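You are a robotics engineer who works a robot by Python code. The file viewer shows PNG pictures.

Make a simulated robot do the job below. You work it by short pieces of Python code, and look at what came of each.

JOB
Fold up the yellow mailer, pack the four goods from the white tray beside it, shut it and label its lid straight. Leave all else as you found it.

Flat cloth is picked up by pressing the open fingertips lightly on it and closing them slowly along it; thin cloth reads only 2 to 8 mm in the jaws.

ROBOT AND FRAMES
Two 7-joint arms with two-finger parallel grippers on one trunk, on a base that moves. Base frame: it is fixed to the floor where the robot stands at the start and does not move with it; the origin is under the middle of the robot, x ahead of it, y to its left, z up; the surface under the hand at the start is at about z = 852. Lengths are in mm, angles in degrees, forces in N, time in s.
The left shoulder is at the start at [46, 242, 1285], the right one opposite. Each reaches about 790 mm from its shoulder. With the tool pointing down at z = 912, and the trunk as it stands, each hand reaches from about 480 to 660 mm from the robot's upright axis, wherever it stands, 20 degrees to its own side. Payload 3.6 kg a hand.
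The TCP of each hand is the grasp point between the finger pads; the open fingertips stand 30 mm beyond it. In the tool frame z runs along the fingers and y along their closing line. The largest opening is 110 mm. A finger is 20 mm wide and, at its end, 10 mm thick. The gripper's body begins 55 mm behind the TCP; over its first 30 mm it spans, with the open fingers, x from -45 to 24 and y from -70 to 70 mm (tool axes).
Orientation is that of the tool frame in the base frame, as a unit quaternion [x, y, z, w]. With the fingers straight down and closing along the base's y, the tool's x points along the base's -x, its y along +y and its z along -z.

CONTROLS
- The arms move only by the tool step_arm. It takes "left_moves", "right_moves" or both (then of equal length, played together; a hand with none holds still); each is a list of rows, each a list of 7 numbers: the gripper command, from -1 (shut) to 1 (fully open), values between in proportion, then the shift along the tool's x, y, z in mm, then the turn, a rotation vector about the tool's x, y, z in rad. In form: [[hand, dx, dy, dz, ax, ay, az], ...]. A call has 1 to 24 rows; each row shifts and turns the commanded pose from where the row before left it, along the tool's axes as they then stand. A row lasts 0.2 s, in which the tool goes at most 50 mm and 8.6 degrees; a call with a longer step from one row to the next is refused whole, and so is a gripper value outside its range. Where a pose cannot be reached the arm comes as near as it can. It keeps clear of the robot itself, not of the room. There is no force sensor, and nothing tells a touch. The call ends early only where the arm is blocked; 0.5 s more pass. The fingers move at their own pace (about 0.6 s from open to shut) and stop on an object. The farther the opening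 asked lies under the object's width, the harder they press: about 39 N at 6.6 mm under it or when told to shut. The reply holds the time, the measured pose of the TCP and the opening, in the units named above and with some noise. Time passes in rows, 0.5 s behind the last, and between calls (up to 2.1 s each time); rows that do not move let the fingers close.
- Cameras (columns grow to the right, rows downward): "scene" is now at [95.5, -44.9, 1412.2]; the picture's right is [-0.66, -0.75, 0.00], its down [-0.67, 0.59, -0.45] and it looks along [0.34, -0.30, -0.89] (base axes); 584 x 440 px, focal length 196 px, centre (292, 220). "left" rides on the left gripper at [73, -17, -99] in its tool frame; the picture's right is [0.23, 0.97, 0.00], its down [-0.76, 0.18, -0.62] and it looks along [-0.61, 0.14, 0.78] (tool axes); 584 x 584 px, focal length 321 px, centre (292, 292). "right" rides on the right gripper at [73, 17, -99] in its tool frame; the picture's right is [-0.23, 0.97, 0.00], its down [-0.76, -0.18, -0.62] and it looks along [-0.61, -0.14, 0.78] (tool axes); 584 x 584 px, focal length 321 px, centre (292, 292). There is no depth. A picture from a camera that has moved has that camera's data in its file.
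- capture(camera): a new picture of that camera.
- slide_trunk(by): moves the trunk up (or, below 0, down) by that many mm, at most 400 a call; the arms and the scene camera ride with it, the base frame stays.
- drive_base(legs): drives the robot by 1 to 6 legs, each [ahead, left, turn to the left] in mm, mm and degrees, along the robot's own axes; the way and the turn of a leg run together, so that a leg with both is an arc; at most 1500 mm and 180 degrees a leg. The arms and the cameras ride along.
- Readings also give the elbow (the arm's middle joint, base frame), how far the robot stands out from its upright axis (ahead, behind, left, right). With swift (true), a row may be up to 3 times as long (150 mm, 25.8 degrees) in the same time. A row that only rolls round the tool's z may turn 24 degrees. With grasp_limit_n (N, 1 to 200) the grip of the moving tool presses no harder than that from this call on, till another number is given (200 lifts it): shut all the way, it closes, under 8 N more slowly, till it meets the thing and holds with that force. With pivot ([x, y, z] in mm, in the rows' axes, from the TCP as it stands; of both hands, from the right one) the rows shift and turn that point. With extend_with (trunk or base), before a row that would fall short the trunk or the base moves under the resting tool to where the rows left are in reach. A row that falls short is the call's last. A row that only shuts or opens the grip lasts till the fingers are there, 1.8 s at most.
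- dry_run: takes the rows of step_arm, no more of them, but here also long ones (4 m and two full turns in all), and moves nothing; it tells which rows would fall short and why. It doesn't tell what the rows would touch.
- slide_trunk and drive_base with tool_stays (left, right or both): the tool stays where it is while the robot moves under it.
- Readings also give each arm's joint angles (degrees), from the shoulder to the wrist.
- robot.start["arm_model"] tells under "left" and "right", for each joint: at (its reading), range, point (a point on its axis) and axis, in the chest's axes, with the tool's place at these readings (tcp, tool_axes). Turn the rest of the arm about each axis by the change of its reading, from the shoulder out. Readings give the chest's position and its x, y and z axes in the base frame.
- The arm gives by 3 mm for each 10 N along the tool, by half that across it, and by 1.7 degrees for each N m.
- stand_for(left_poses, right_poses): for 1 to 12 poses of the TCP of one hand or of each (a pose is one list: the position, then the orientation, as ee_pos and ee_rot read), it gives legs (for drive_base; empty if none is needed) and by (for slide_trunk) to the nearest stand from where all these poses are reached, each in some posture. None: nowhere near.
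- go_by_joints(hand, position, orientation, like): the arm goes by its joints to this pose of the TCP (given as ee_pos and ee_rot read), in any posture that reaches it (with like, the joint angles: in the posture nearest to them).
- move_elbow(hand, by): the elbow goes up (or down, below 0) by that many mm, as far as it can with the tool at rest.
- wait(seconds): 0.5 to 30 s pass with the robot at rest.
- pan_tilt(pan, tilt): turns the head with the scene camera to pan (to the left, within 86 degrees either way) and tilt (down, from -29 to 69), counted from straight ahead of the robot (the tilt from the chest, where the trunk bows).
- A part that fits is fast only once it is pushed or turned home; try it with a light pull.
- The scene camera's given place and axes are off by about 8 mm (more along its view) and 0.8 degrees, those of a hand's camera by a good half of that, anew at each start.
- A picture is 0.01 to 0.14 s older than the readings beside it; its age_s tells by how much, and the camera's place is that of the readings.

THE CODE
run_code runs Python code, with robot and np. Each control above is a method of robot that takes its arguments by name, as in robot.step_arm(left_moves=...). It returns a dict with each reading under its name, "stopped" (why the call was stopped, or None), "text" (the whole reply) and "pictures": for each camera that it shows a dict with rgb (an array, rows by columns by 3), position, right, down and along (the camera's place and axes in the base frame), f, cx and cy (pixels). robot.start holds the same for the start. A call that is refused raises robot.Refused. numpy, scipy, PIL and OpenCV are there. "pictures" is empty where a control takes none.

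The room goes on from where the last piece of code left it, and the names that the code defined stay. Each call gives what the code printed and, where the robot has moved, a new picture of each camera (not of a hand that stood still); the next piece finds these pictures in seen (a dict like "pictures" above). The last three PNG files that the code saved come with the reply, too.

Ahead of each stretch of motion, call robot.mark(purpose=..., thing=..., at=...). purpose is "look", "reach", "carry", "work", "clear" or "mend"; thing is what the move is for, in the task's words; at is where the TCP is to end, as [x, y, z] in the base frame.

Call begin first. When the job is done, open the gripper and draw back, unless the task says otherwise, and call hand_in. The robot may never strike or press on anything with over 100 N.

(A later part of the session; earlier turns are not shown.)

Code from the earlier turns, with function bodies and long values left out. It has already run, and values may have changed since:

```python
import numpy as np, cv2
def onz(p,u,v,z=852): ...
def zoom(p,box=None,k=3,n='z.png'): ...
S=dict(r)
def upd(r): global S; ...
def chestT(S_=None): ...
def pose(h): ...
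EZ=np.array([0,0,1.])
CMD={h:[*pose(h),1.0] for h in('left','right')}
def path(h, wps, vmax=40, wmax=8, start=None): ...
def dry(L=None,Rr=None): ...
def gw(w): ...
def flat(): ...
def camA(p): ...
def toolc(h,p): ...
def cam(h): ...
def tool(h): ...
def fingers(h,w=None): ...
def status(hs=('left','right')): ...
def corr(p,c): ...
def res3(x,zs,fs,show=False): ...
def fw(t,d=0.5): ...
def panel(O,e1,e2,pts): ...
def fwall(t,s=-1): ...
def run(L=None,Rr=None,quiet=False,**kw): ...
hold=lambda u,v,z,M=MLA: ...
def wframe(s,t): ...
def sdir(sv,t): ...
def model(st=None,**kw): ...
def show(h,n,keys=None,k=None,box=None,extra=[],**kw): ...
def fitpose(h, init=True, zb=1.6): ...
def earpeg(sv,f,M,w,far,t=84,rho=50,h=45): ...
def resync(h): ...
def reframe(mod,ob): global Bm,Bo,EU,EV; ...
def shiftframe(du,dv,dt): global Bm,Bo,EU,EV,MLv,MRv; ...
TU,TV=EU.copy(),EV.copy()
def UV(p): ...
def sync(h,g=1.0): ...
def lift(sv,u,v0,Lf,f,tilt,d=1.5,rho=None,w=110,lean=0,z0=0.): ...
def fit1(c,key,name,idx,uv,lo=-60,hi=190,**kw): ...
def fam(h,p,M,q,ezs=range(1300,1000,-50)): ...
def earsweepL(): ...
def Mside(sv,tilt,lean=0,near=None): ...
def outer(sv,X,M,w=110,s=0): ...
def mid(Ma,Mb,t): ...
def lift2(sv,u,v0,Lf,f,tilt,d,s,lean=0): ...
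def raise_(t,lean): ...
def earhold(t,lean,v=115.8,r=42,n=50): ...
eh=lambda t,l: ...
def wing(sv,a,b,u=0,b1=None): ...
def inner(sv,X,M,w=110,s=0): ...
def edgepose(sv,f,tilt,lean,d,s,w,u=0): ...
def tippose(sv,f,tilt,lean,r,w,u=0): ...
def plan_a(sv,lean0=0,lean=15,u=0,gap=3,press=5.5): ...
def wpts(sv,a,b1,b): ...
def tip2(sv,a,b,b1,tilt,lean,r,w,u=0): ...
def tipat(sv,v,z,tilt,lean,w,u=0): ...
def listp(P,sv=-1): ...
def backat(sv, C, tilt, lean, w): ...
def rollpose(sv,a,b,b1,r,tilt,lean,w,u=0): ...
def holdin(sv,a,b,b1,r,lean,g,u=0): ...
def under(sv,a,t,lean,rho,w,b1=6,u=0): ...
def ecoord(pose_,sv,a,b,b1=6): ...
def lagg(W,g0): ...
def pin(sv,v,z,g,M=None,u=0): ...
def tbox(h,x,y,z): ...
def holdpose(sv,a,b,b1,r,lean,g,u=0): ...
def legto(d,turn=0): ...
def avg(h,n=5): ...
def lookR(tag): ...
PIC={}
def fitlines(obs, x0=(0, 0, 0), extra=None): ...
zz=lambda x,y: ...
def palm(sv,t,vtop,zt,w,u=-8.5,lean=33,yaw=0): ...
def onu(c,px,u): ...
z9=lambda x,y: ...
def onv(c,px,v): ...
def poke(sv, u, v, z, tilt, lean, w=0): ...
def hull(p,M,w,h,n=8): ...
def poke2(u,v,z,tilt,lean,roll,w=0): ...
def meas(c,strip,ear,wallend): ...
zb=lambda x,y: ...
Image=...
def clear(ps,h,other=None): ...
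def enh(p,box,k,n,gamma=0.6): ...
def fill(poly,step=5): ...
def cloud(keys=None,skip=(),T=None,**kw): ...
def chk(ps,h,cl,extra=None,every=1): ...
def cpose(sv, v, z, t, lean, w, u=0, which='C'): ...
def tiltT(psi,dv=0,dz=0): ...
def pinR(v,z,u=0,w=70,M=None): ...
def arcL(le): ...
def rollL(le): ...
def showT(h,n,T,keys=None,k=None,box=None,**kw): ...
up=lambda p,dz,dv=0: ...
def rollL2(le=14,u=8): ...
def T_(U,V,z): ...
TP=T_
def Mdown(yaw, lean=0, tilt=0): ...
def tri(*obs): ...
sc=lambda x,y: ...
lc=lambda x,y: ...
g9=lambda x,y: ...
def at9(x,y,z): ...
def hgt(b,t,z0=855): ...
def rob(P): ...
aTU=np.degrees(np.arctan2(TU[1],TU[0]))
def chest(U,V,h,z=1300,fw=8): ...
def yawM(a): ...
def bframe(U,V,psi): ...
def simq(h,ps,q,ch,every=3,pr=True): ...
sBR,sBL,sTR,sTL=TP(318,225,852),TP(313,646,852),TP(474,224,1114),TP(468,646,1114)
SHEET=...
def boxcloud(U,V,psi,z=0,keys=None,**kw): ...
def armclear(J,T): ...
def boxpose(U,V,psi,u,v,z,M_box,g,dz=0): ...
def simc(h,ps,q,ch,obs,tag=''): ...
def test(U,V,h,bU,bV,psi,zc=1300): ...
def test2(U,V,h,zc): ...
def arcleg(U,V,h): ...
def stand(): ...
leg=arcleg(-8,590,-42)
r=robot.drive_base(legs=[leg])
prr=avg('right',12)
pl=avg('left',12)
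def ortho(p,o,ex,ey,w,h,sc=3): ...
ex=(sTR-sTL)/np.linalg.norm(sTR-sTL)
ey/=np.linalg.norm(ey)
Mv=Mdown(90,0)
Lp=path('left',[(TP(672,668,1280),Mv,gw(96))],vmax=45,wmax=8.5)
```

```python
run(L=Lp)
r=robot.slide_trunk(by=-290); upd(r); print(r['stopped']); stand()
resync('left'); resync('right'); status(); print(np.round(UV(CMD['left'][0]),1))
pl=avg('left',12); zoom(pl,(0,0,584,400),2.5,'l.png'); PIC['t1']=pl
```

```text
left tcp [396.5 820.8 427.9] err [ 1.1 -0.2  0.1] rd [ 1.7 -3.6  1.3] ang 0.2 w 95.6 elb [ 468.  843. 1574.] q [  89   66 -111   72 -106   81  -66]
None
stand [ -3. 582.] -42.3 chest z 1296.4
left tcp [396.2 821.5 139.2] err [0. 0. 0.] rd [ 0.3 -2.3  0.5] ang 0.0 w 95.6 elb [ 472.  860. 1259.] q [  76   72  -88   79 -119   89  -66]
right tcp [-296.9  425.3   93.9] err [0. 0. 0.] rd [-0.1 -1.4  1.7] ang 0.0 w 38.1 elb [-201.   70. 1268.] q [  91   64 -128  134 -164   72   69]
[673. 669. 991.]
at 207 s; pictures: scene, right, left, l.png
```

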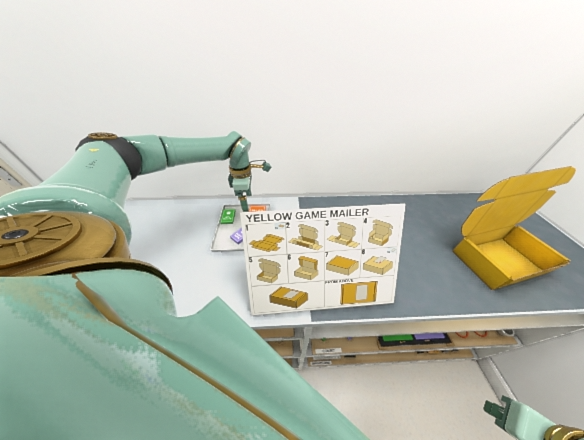

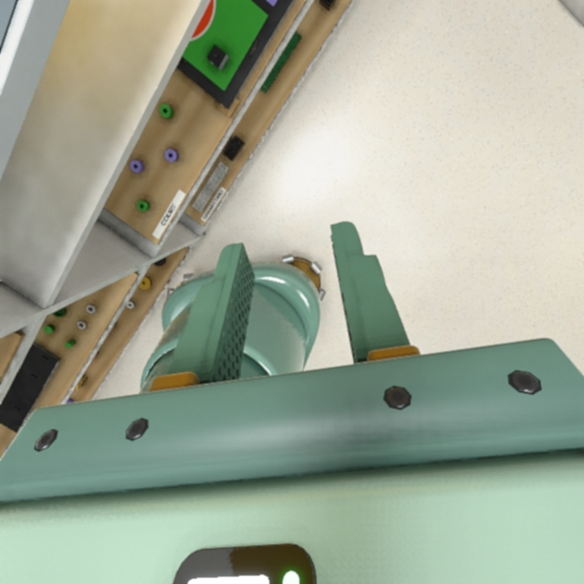

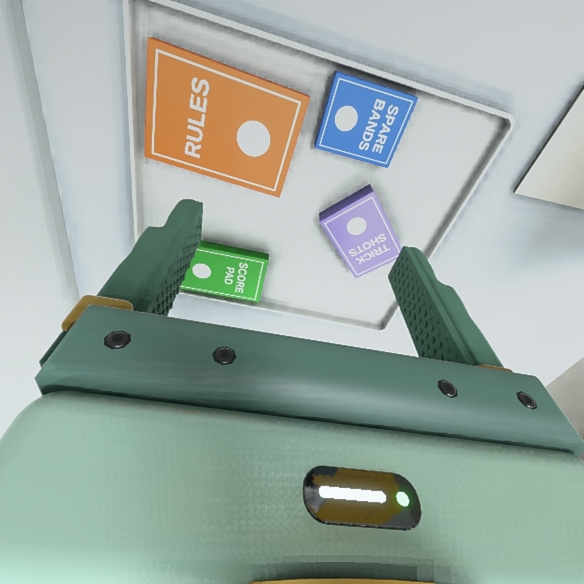

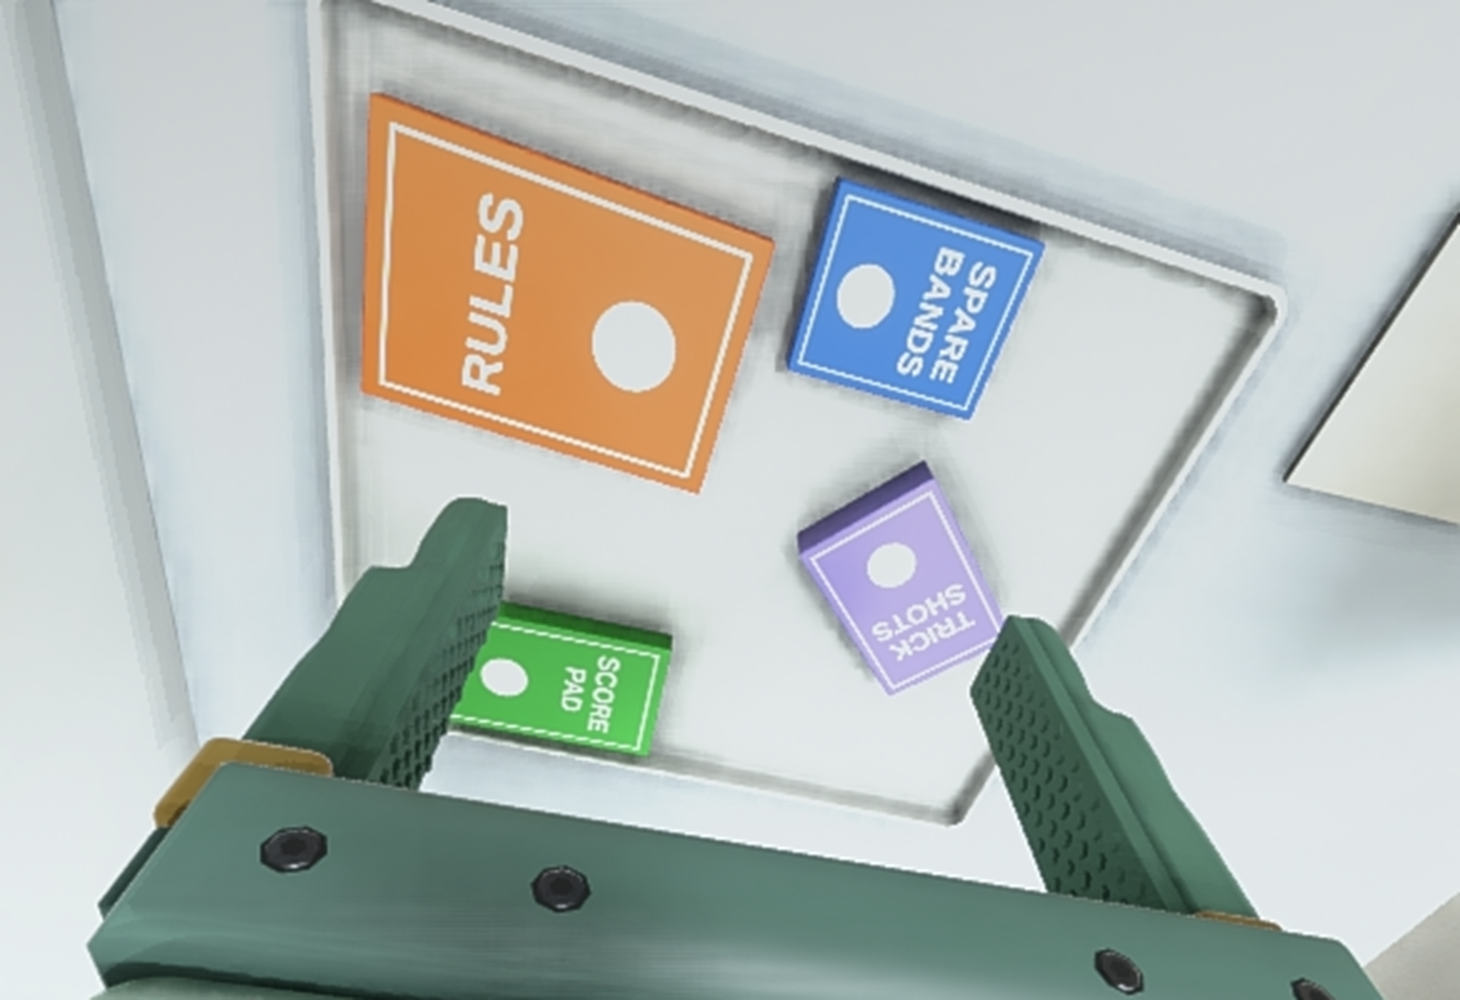

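```python
pA=PIC['trayL']; pB=PIC['t1']; pC=PIC['trayL2']
def blob(p,xy,rad=22):
    a=p['rgb'].astype(float); x,y=int(round(xy[0])),int(round(xy[1]))
    sat=(a.max(2)-a.min(2)); m=(sat<45).astype(np.uint8)
    n,lab=cv2.connectedComponents(m,connectivity=4); mm=lab==lab[y,x]
    mm=cv2.dilate(mm.astype(np.uint8),np.ones((3,3)))>0
    if mm.sum()>4000: return None
    ring=(cv2.dilate(mm.astype(np.uint8),np.ones((3,3)))>0)&~mm
    s0=np.median(sat[ring]); w=np.clip((s0-sat)/(s0-sat[y,x]),0,1)*mm
    Y,X=np.mgrid[:a.shape[0],:a.shape[1]]
    return (w*X).sum()/w.sum()+0.5,(w*Y).sum()/w.sum()+0.5
dA=dict(orange=g9(468,562),blue=g9(585,410),purple=g9(860,515),green=g9(652,835))
dB=dict(orange=(634/2.5,346/2.5),blue=(866/2.5,296/2.5),purple=(891/2.5,565/2.5),green=(504/2.5,677/2.5))
for k in dA:
    a=blob(pA,dA[k]) or dA[k]; b=blob(pB,dB[k]) or dB[k]
    X,res=tri((pA,*a),(pB,*b)); print(k,np.round(a,1),np.round(b,1),np.round(UV(X),1),res)
def atB(x,y,z): return UV(onz(pB,x/2.5,y/2.5,z))
for k,c,z in [('orange',[(372,95),(773,240),(699,493),(362,391)],864),('blue',[(837,180),(1044,245),(970,420),(789,368)],865),('purple',[(931,478),(1010,633),(891,696),(799,553)],870),('green',[(673,652),(648,757),(455,728),(500,617)],866)]:
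    P=np.array([atB(x,y,z) for x,y in c]); e=np.roll(P,-1,0)-P
    print(k,np.round(P[:,:2],1).tolist(),np.round(np.linalg.norm(e,axis=1),1),np.round(np.degrees(np.arctan2(e[:,1],e[:,0])),1))
for n,xy in dict(rimR1=(400,8),rimR2=(1265,297),rimR3=(850,160),rimF1=(323,10),rimF2=(345,590),rimN=(1275,320),rimL=(955,820),rimL2=(660,775),easel=(1285,480)).items(): print(n,np.round(atB(*xy,864 if n!='easel' else 855),1))
enh(pB,(290,40,440,190),8,'l.png',1.3)
enh(pB,(480,90,540,160),12,'l2.png',1.6)
```

```text
orange [317.1 277.6] [253.6 138.6] [710. 652. 862.] [1.1 1.1]
blue [329.9 260.5] [346.2 118.5] [653. 626. 865.] [1. 1.]
purple [360.6 272.2] [356.9 226.1] [620. 694. 869.] [0.8 0.8]
green [337.5 307.9] [201.7 270.9] [736. 767. 867.] [0.9 0.9]
orange [[775.0, 613.0], [679.0, 620.0], [683.0, 688.0], [781.0, 681.0]] [96.3 68.1 98.2 68.3] [175.8  86.6  -4.1 -95. ]
blue [[667.0, 604.0], [612.0, 605.0], [613.0, 649.0], [667.0, 648.0]] [55. 44. 54. 44.] [179.   88.7  -1.1 -90. ]
purple [[619.0, 666.0], [574.0, 709.0], [603.0, 743.0], [650.0, 698.0]] [62.2 44.7 65.1 44.6] [ 136.3   49.5  -43.8 -134.1]
green [[681.0, 745.0], [681.0, 793.0], [753.0, 796.0], [739.0, 744.0]] [48.  72.1 53.9 58. ] [  90.     2.4 -105.1  179. ]
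rimR1 [769. 596. 864.]
rimR2 [551. 603. 864.]
rimR3 [665. 600. 864.]
rimF1 [785. 601. 864.]
rimF2 [789. 747. 864.]
rimN [545. 607. 864.]
rimL [553. 800. 864.]
rimL2 [675. 803. 864.]
easel [507. 646. 855.]
at 207 s; pictures: l.png, l2.png
```

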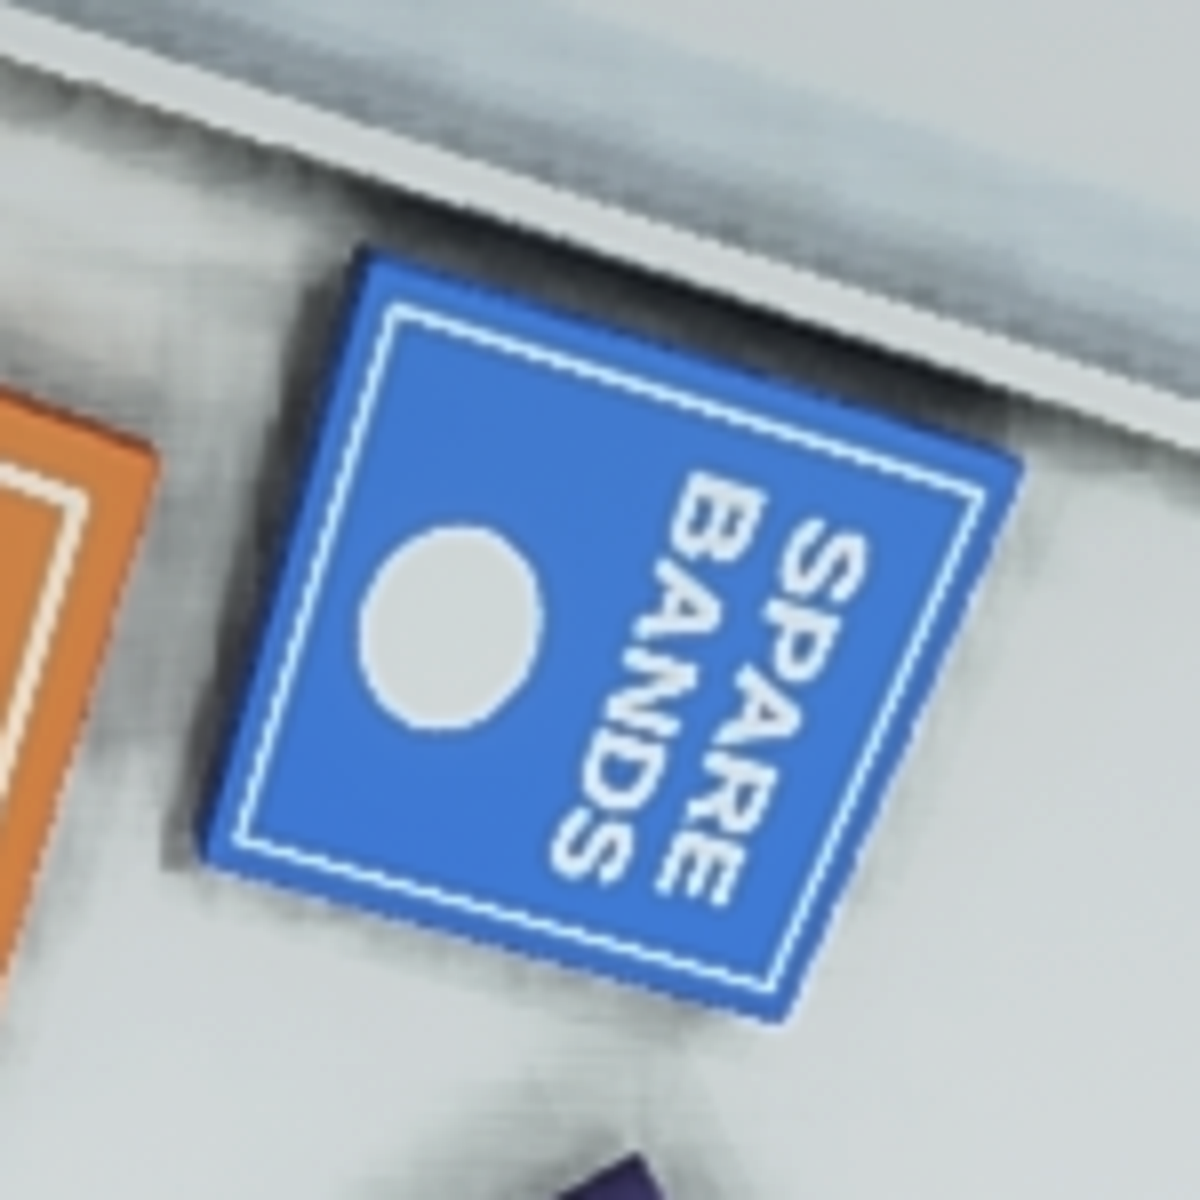

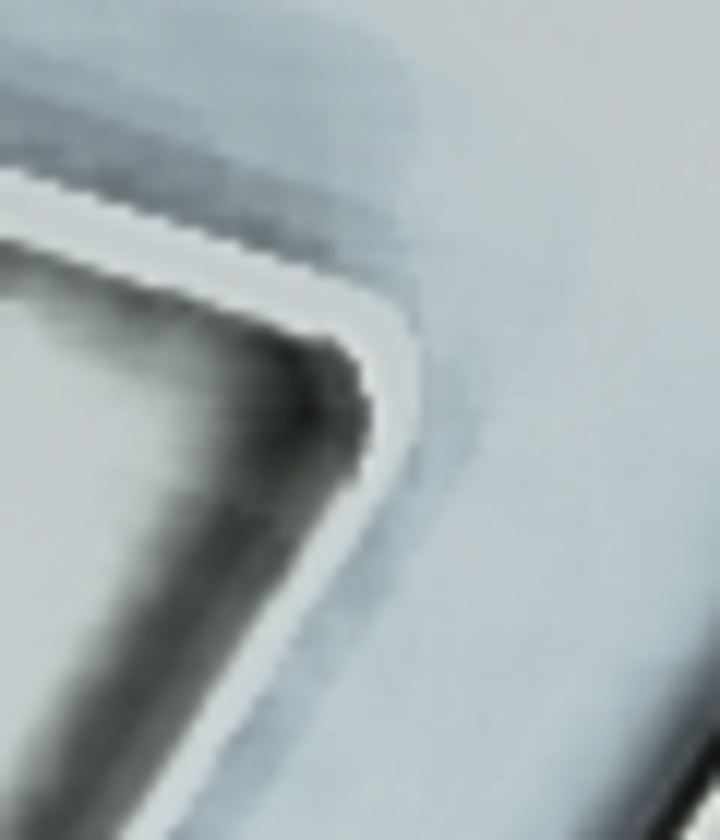

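```python
def UVf(p): p=np.array(p); return np.array([p@np.array(TU),p@np.array(TV),p[2]])
pk=(TP(720,769.5,887),Mdown(90.5,0),gw(93))
u_=lambda p,dz,g=None:(p[0]+dz*EZ,p[1],p[2] if g is None else g)
Lp=path('left',[(TP(712,755,940),pk[1],gw(93)),u_(pk,18),u_(pk,4),pk],vmax=45)
simc('left',Lp,np.array(S['left_joint angles']),chestT(),{'sheet':SHEET}); 
robot.mark(purpose="reach",thing="green score pad",at=[float(x) for x in pk[0]])
run(L=Lp+[u_(pk,0,gw(73.5))])
print(np.round(UVf(tool('left')[0]),1))
pl=avg('left',8); zoom(pl,(0,0,584,400),2.5,'l.png'); PIC['t2']=pl
```

```text
6 e 0.1 q [  62   64  -88   46 -116   73  -88] [  74   72  -87   74 -101   85  -71] elb [ 471  836 1209] {'sheet': [147, 158]}
left tcp [462.2 911.9  33. ] err [ 0.9 -0.  -1.8] rd [-1.4 -0.9  0.5] ang 0.4 w 78.9 elb [ 473.  837. 1210.] q [  61   64  -86   46 -103   73  -88]
[720.9 769.6 885.2]
at 209 s; pictures: scene, left, l.png
```

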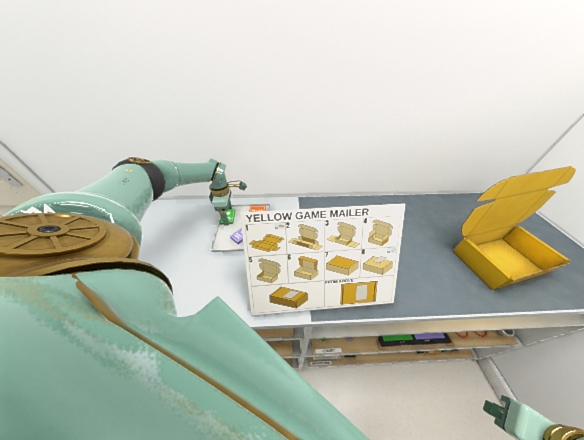

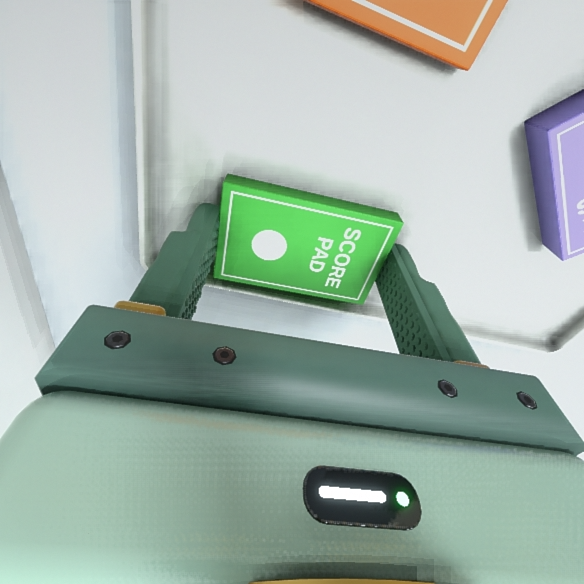

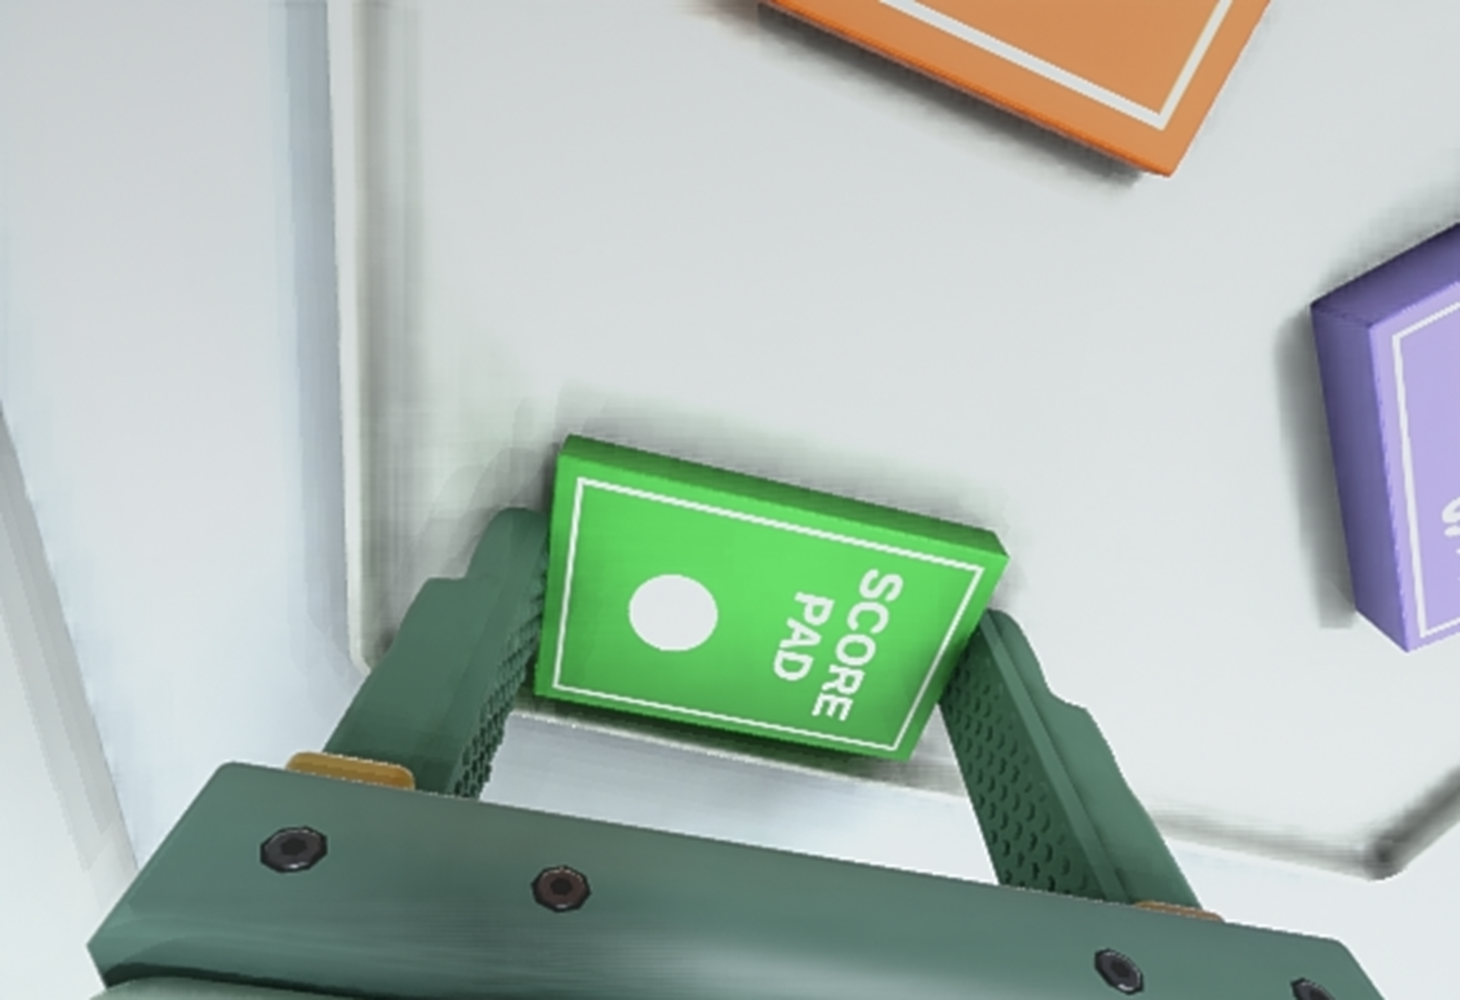

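```python
p2=PIC['t2']
def z_for(p,a,b,L):
    zs=np.arange(835,900,0.1); e=[abs(np.linalg.norm(onz(p,*a,z)-onz(p,*b,z))-L) for z in zs]; return zs[np.argmin(e)]
h=lambda x,y:(x/2.5,y/2.5)
print('top',z_for(p2,h(559,455),h(1009,555),79.5),z_for(p2,h(535,694),h(906,761),79.5),'bottom',z_for(p2,h(567,435),h(995,530),79.5))
for n,a,b in [('green TR',h(1009,555),h(673,652)),('green BR',h(906,761),h(648,757)),('green bottom',h(995,530),h(670,634)),('orange corner',h(1171,177),h(699,493)),('purple top',h(1373,325),h(799,553)),('purple bottom',h(1311,305),h(798,538)),('purple top2',h(1408,652),h(891,696))]:
    X,res=tri((p2,*a),(pB,*b)); print(n,np.round(UVf(X),1),res)
X,res=tri((p2,*blob(p2,h(673,612))),(pB,*blob(pB,dB['green']))); print(np.round(UVf(X),1),res)
```

```text
top 860.6000000000058 860.4000000000058 bottom 851.1000000000037
green TR [680.7 746.8 861.3] [0.9 0.9]
green BR [680.9 796.3 861.7] [0.6 0.6]
green bottom [682.3 745.1 854. ] [0.2 0.2]
orange corner [683.2 690.4 858.1] [0.4 0.4]
purple top [648.9 699.3 865.7] [0.3 0.3]
purple bottom [648.3 700.3 850.6] [1.1 1.1]
purple top2 [601.  745.6 864.8] [0.3 0.3]
[736.7 770.3 863.5] [0.1 0.1]
at 209 s; pictures: none, as the robot has not moved
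```

```python
GD={}
for k,c,z in [('orange',[(372,95),(773,240),(699,493),(362,391)],859),('blue',[(837,180),(1044,245),(970,420),(789,368)],862),('purple',[(931,478),(1010,633),(891,696),(799,553)],865.5)]:
    P=np.array([UVf(onz(pB,x/2.5,y/2.5,z)) for x,y in c]); e=np.roll(P,-1,0)-P
    GD[k]=P; print(k,np.round(P.mean(0),1),np.round(P[:,:2],1).tolist(),np.round(np.linalg.norm(e,axis=1),1),np.round(np.degrees(np.arctan2(e[:,1],e[:,0])),1))
oc=GD['orange'].mean(0); pc_=GD['purple'].mean(0)
g0=CMD['left'][2]; cur=tuple(CMD['left'])
Mo=Mdown(86,0)
put=(TP(oc[0],oc[1]-1,894.6),Mo,g0)
Lp=path('left',[u_(cur,14),(TP(722,748,915),cur[1],g0),(TP(729,675,915),Mo,g0),u_(put,10),put],vmax=38)
robot.mark(purpose="carry",thing="green score pad, onto the orange booklet",at=[float(x) for x in put[0]])
run(L=Lp+[u_(put,0,gw(90))])
pl=avg('left',6); zoom(pl,(0,0,584,400),2,'l.png')
pk=(TP(pc_[0],pc_[1],885.5),Mdown(46,0),gw(80))
Lp=path('left',[u_(put,25,gw(90)),(TP(690,665,925),Mdown(76,0),gw(84)),(TP(625,697,922),pk[1],gw(80)),u_(pk,16),pk],vmax=40,wmax=8.4)
simc('left',Lp,np.array(S['left_joint angles']),chestT(),{'sheet':SHEET});
```

```text
orange [730.2 651.7 859. ] [[777.0, 613.6], [678.2, 620.4], [683.0, 690.3], [782.6, 682.8]] [99.  70.1 99.9 69.4] [176.1  86.1  -4.3 -94.7]
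blue [639.  627.1 862. ] [[666.6, 604.4], [611.3, 605.5], [611.9, 650.1], [666.3, 648.4]] [55.3 44.6 54.4 44. ] [178.9  89.3  -1.8 -89.6]
purple [609.7 706.1 865.5] [[617.5, 667.5], [571.3, 711.6], [601.2, 745.6], [648.7, 699.6]] [63.8 45.3 66.1 44.8] [ 136.4   48.7  -44.  -134.2]
left tcp [448.5 792.4  41.2] err [-0.9 -1.  -1.2] rd [-0.8 -2.4  0.3] ang 0.2 w 90.0 elb [ 486.  757. 1197.] q [  68   50  -87   38 -109   79  -87]
 9 e 0.1 q [  63   53  -94   44 -116   66  -99] [  71   77  -88   89 -111   81  -82] elb [ 454  887 1239] {'sheet': [97, 99]}
at 211 s; pictures: scene, left, l.png
```

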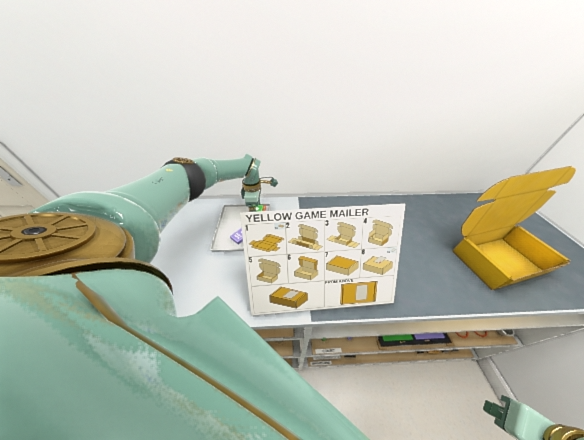

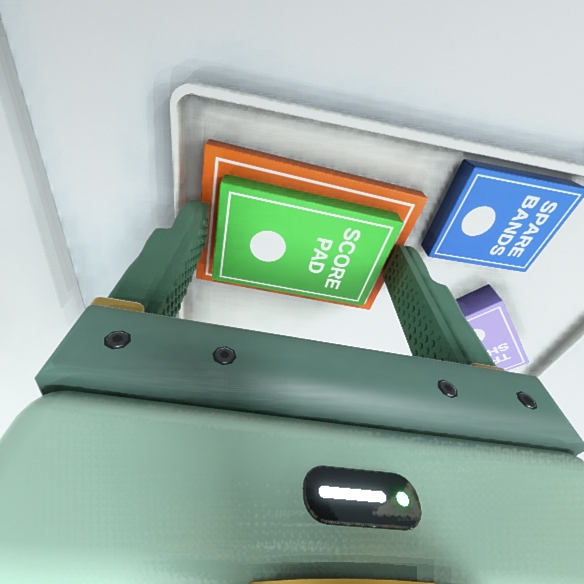

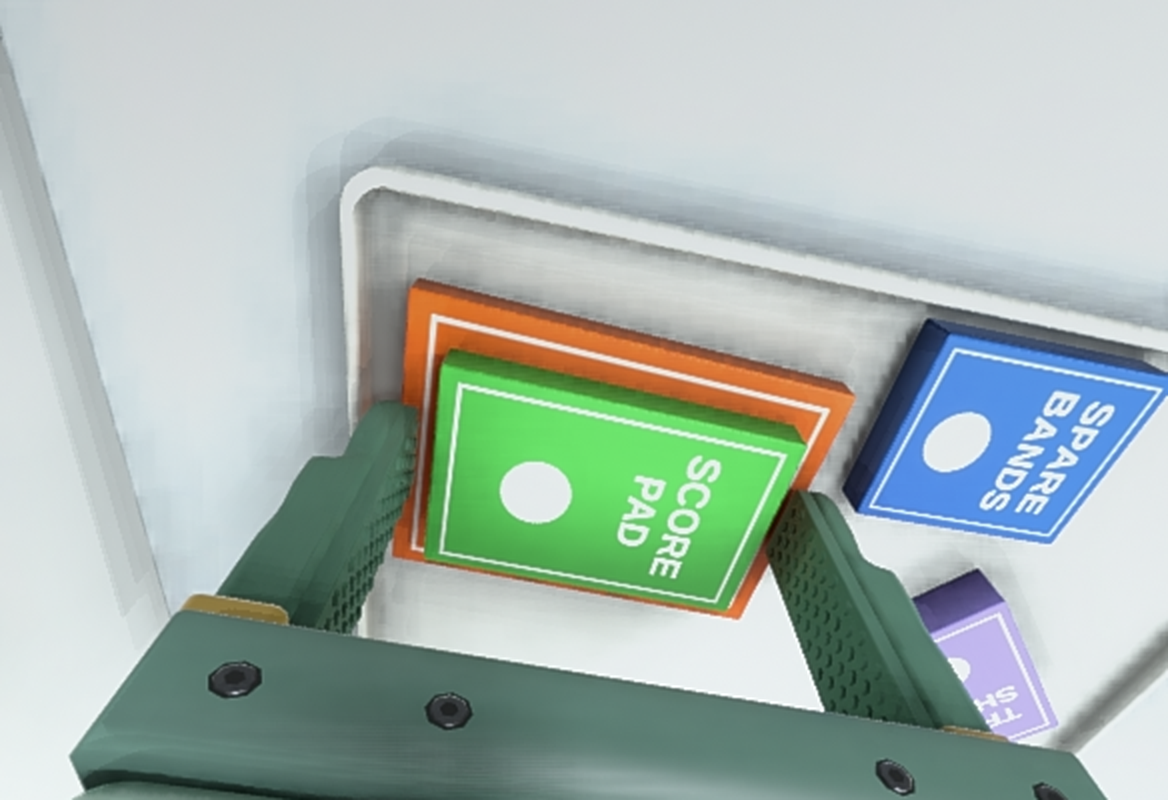

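```python
PIC['t3']=pl
robot.mark(purpose="reach",thing="purple trick shots box",at=[float(x) for x in pk[0]])
run(L=Lp+[u_(pk,0,gw(60))])
w_=S['left_grip_width']; print(w_)
pl=avg('left',6); zoom(pl,(0,0,584,400),2,'l.png'); PIC['t4']=pl
assert 61.5<w_<68
g0=gw(60); cur=tuple(CMD['left'])
put=(TP(oc[0],oc[1]-0.5,903),Mo,g0)
Lp=path('left',[u_(cur,16),(TP(625,699,920),Mdown(52,0),g0),(TP(712,658,922),Mo,g0),u_(put,9),put],vmax=38,wmax=8.4)
robot.mark(purpose="carry",thing="purple trick shots box, onto the pile",at=[float(x) for x in put[0]])
run(L=Lp+[u_(put,0,gw(76))])
pl=avg('left',10); zoom(pl,(0,0,584,400),2.5,'l2.png'); PIC['t5']=pl
```

```text
left tcp [340.3 868.3  34.1] err [-0.8 -1.5  0.8] rd [ 0.9 -0.7 -0.8] ang 0.4 w 64.8 elb [ 455.  886. 1236.] q [  62   75  -93   87 -116   66  -95]
64.8
left tcp [449.9 794.1  51.4] err [0.3 0.2 0.6] rd [ 0.5 -1.3  0.8] ang 0.2 w 75.7 elb [ 488.  762. 1204.] q [  69   51  -86   40 -111   80  -86]
at 216 s; pictures: scene, left, l.png, l2.png
```

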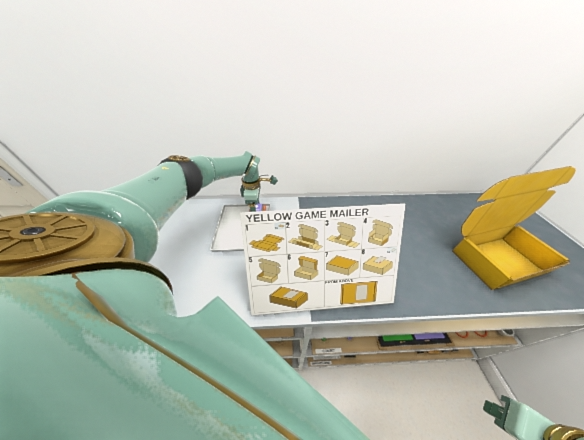

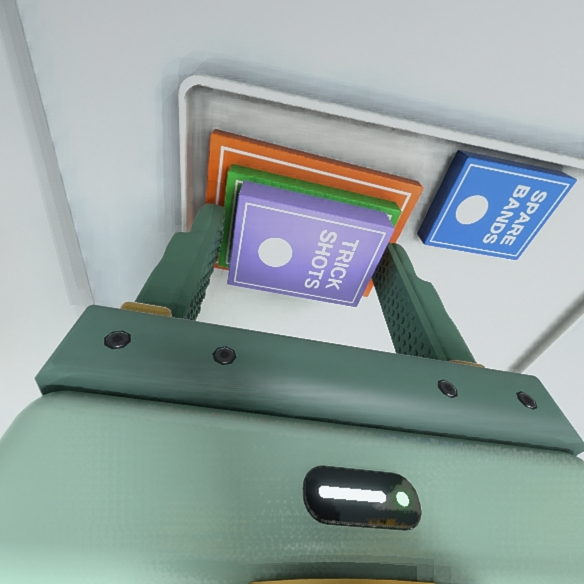

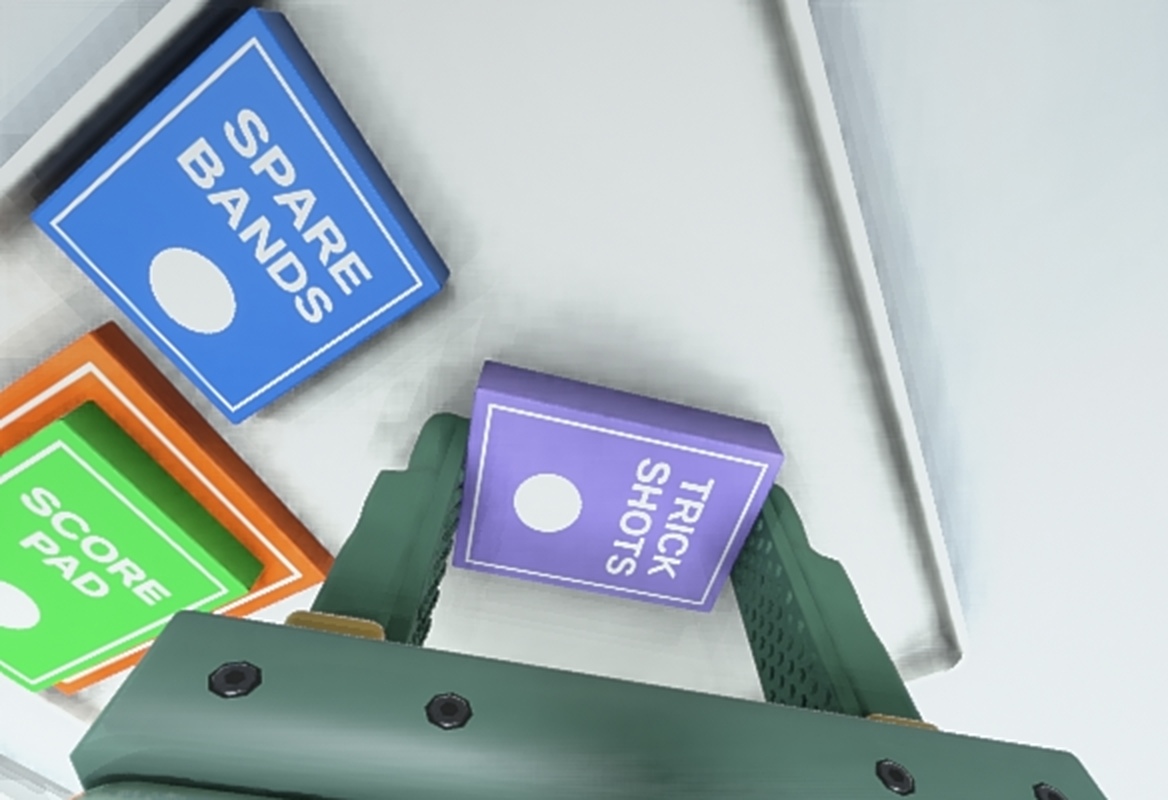

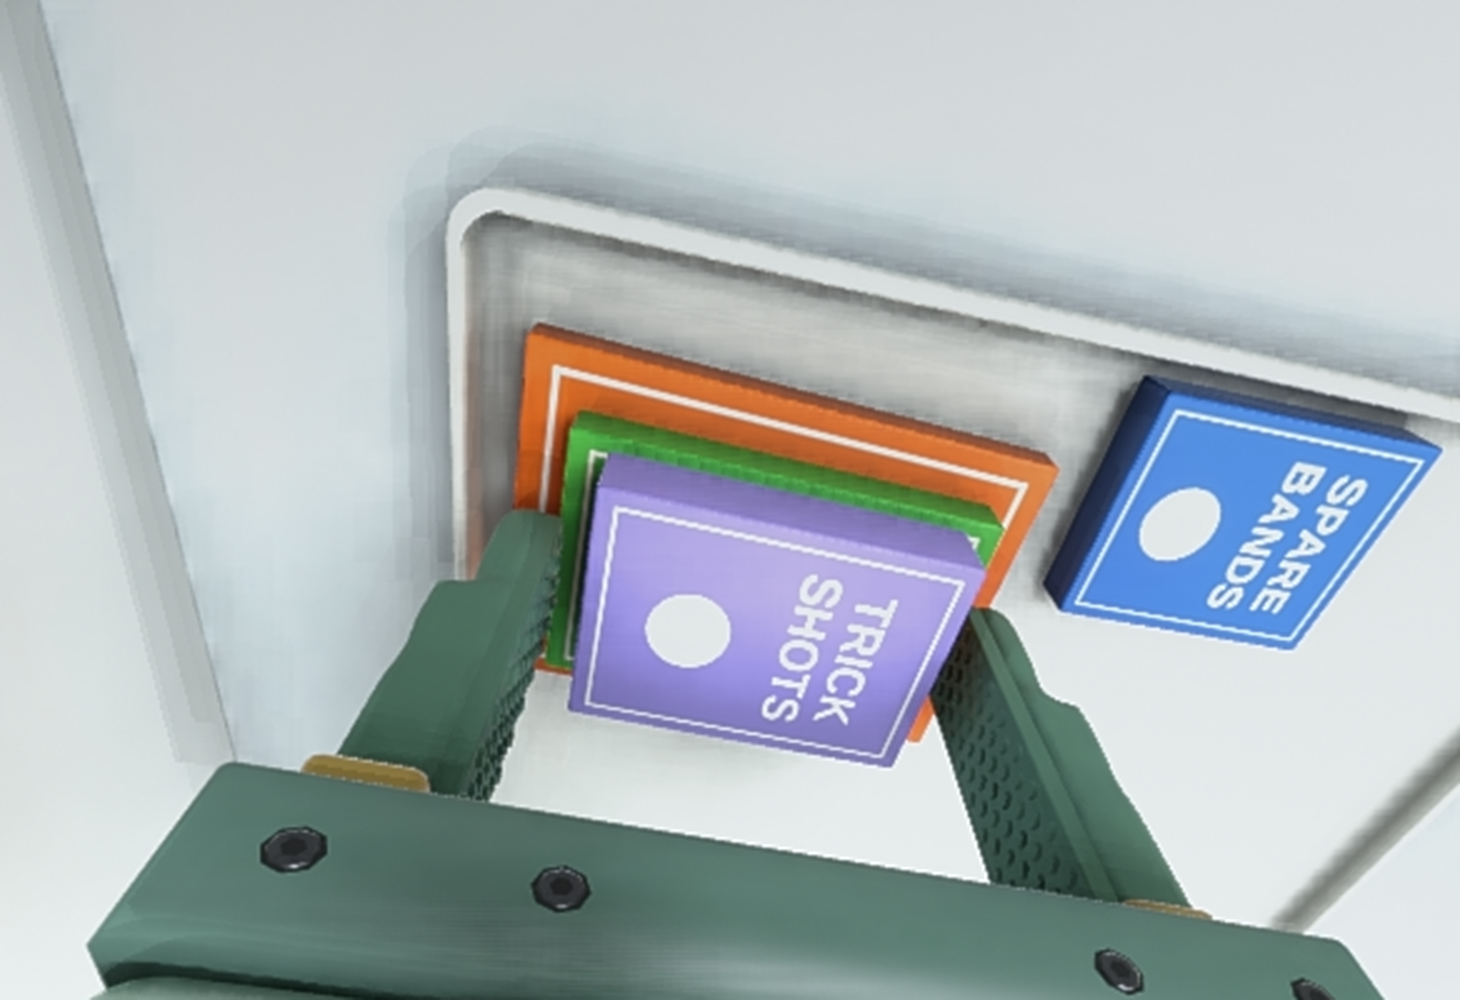

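```python
pk=(TP(636,626.5,885.5),Mdown(89.5,0),gw(64))
cur=tuple(CMD['left'])
Lp=path('left',[u_(cur,20,gw(76)),(TP(690,640,925),Mdown(88,0),gw(68)),(TP(642,627.5,918),pk[1],gw(64)),u_(pk,10)],vmax=48)
simc('left',Lp,np.array(S['left_joint angles']),chestT(),{'sheet':SHEET})
robot.mark(purpose="reach",thing="blue spare bands box",at=[float(x) for x in pk[0]])
run(L=Lp)
pl=avg('left',12); PIC['t6']=pl; enh(pl,(170,130,430,330),5,'l.png',1.0)
print(np.round(UVf(tool('left')[0]),1))
```

```text
5 e 0.0 q [  65   53  -88   45 -119   75  -85] [  71   65  -87   79 -112   82  -54] elb [ 475  829 1216] {'sheet': [75, 86]}
left tcp [355.  785.   42.8] err [ 2.6 -1.8 -0.5] rd [ 3.5 -2.4 -0.7] ang 0.5 w 64.1 elb [ 480.  826. 1219.] q [  67   63  -90   78 -119   75  -52]
[635.6 625.5 895.2]
at 218 s; pictures: scene, left, l.png
```

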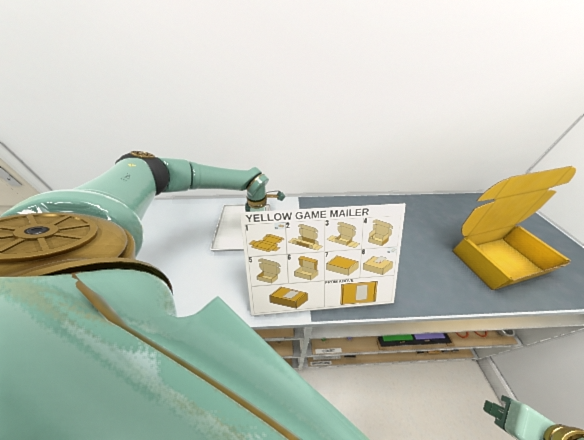

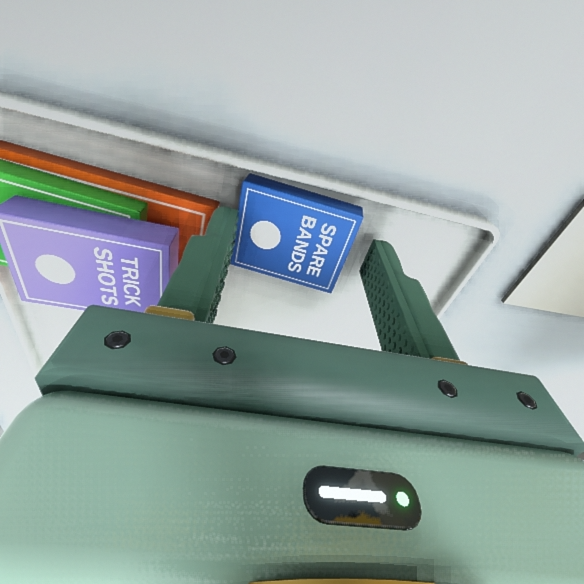

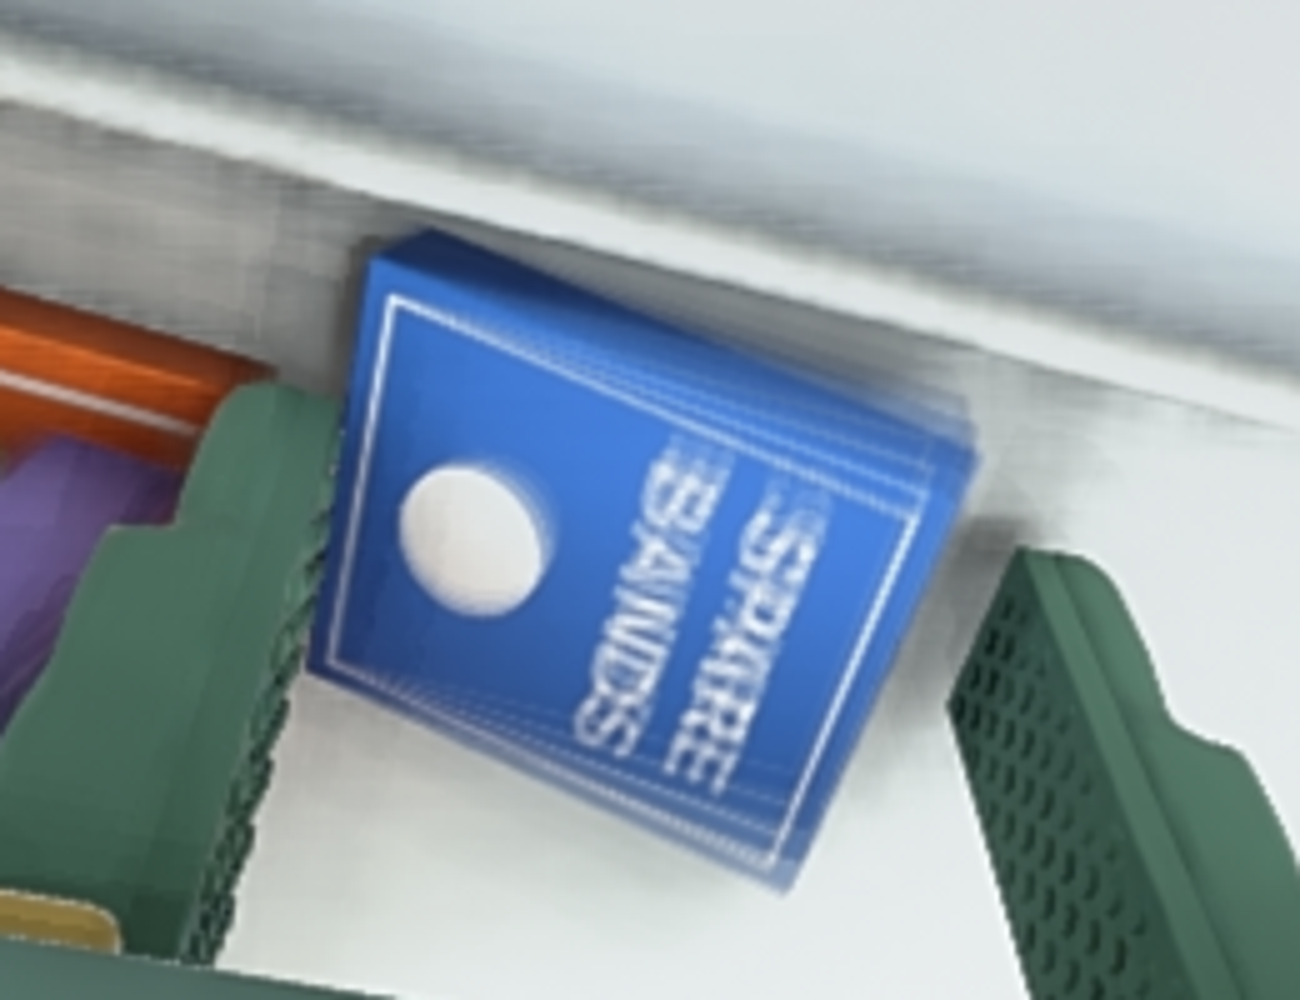

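```python
pl=avg('left',12); PIC['t6']=pl; enh(pl,(170,130,430,330),5,'l.png',1.0); zoom(pl,(0,50,584,400),2.5,'l2.png')
print(np.round(UVf(tool('left')[0]),1))
```

```text
[635.2 625.5 895.4]
at 219 s; pictures: l.png, l2.png
```

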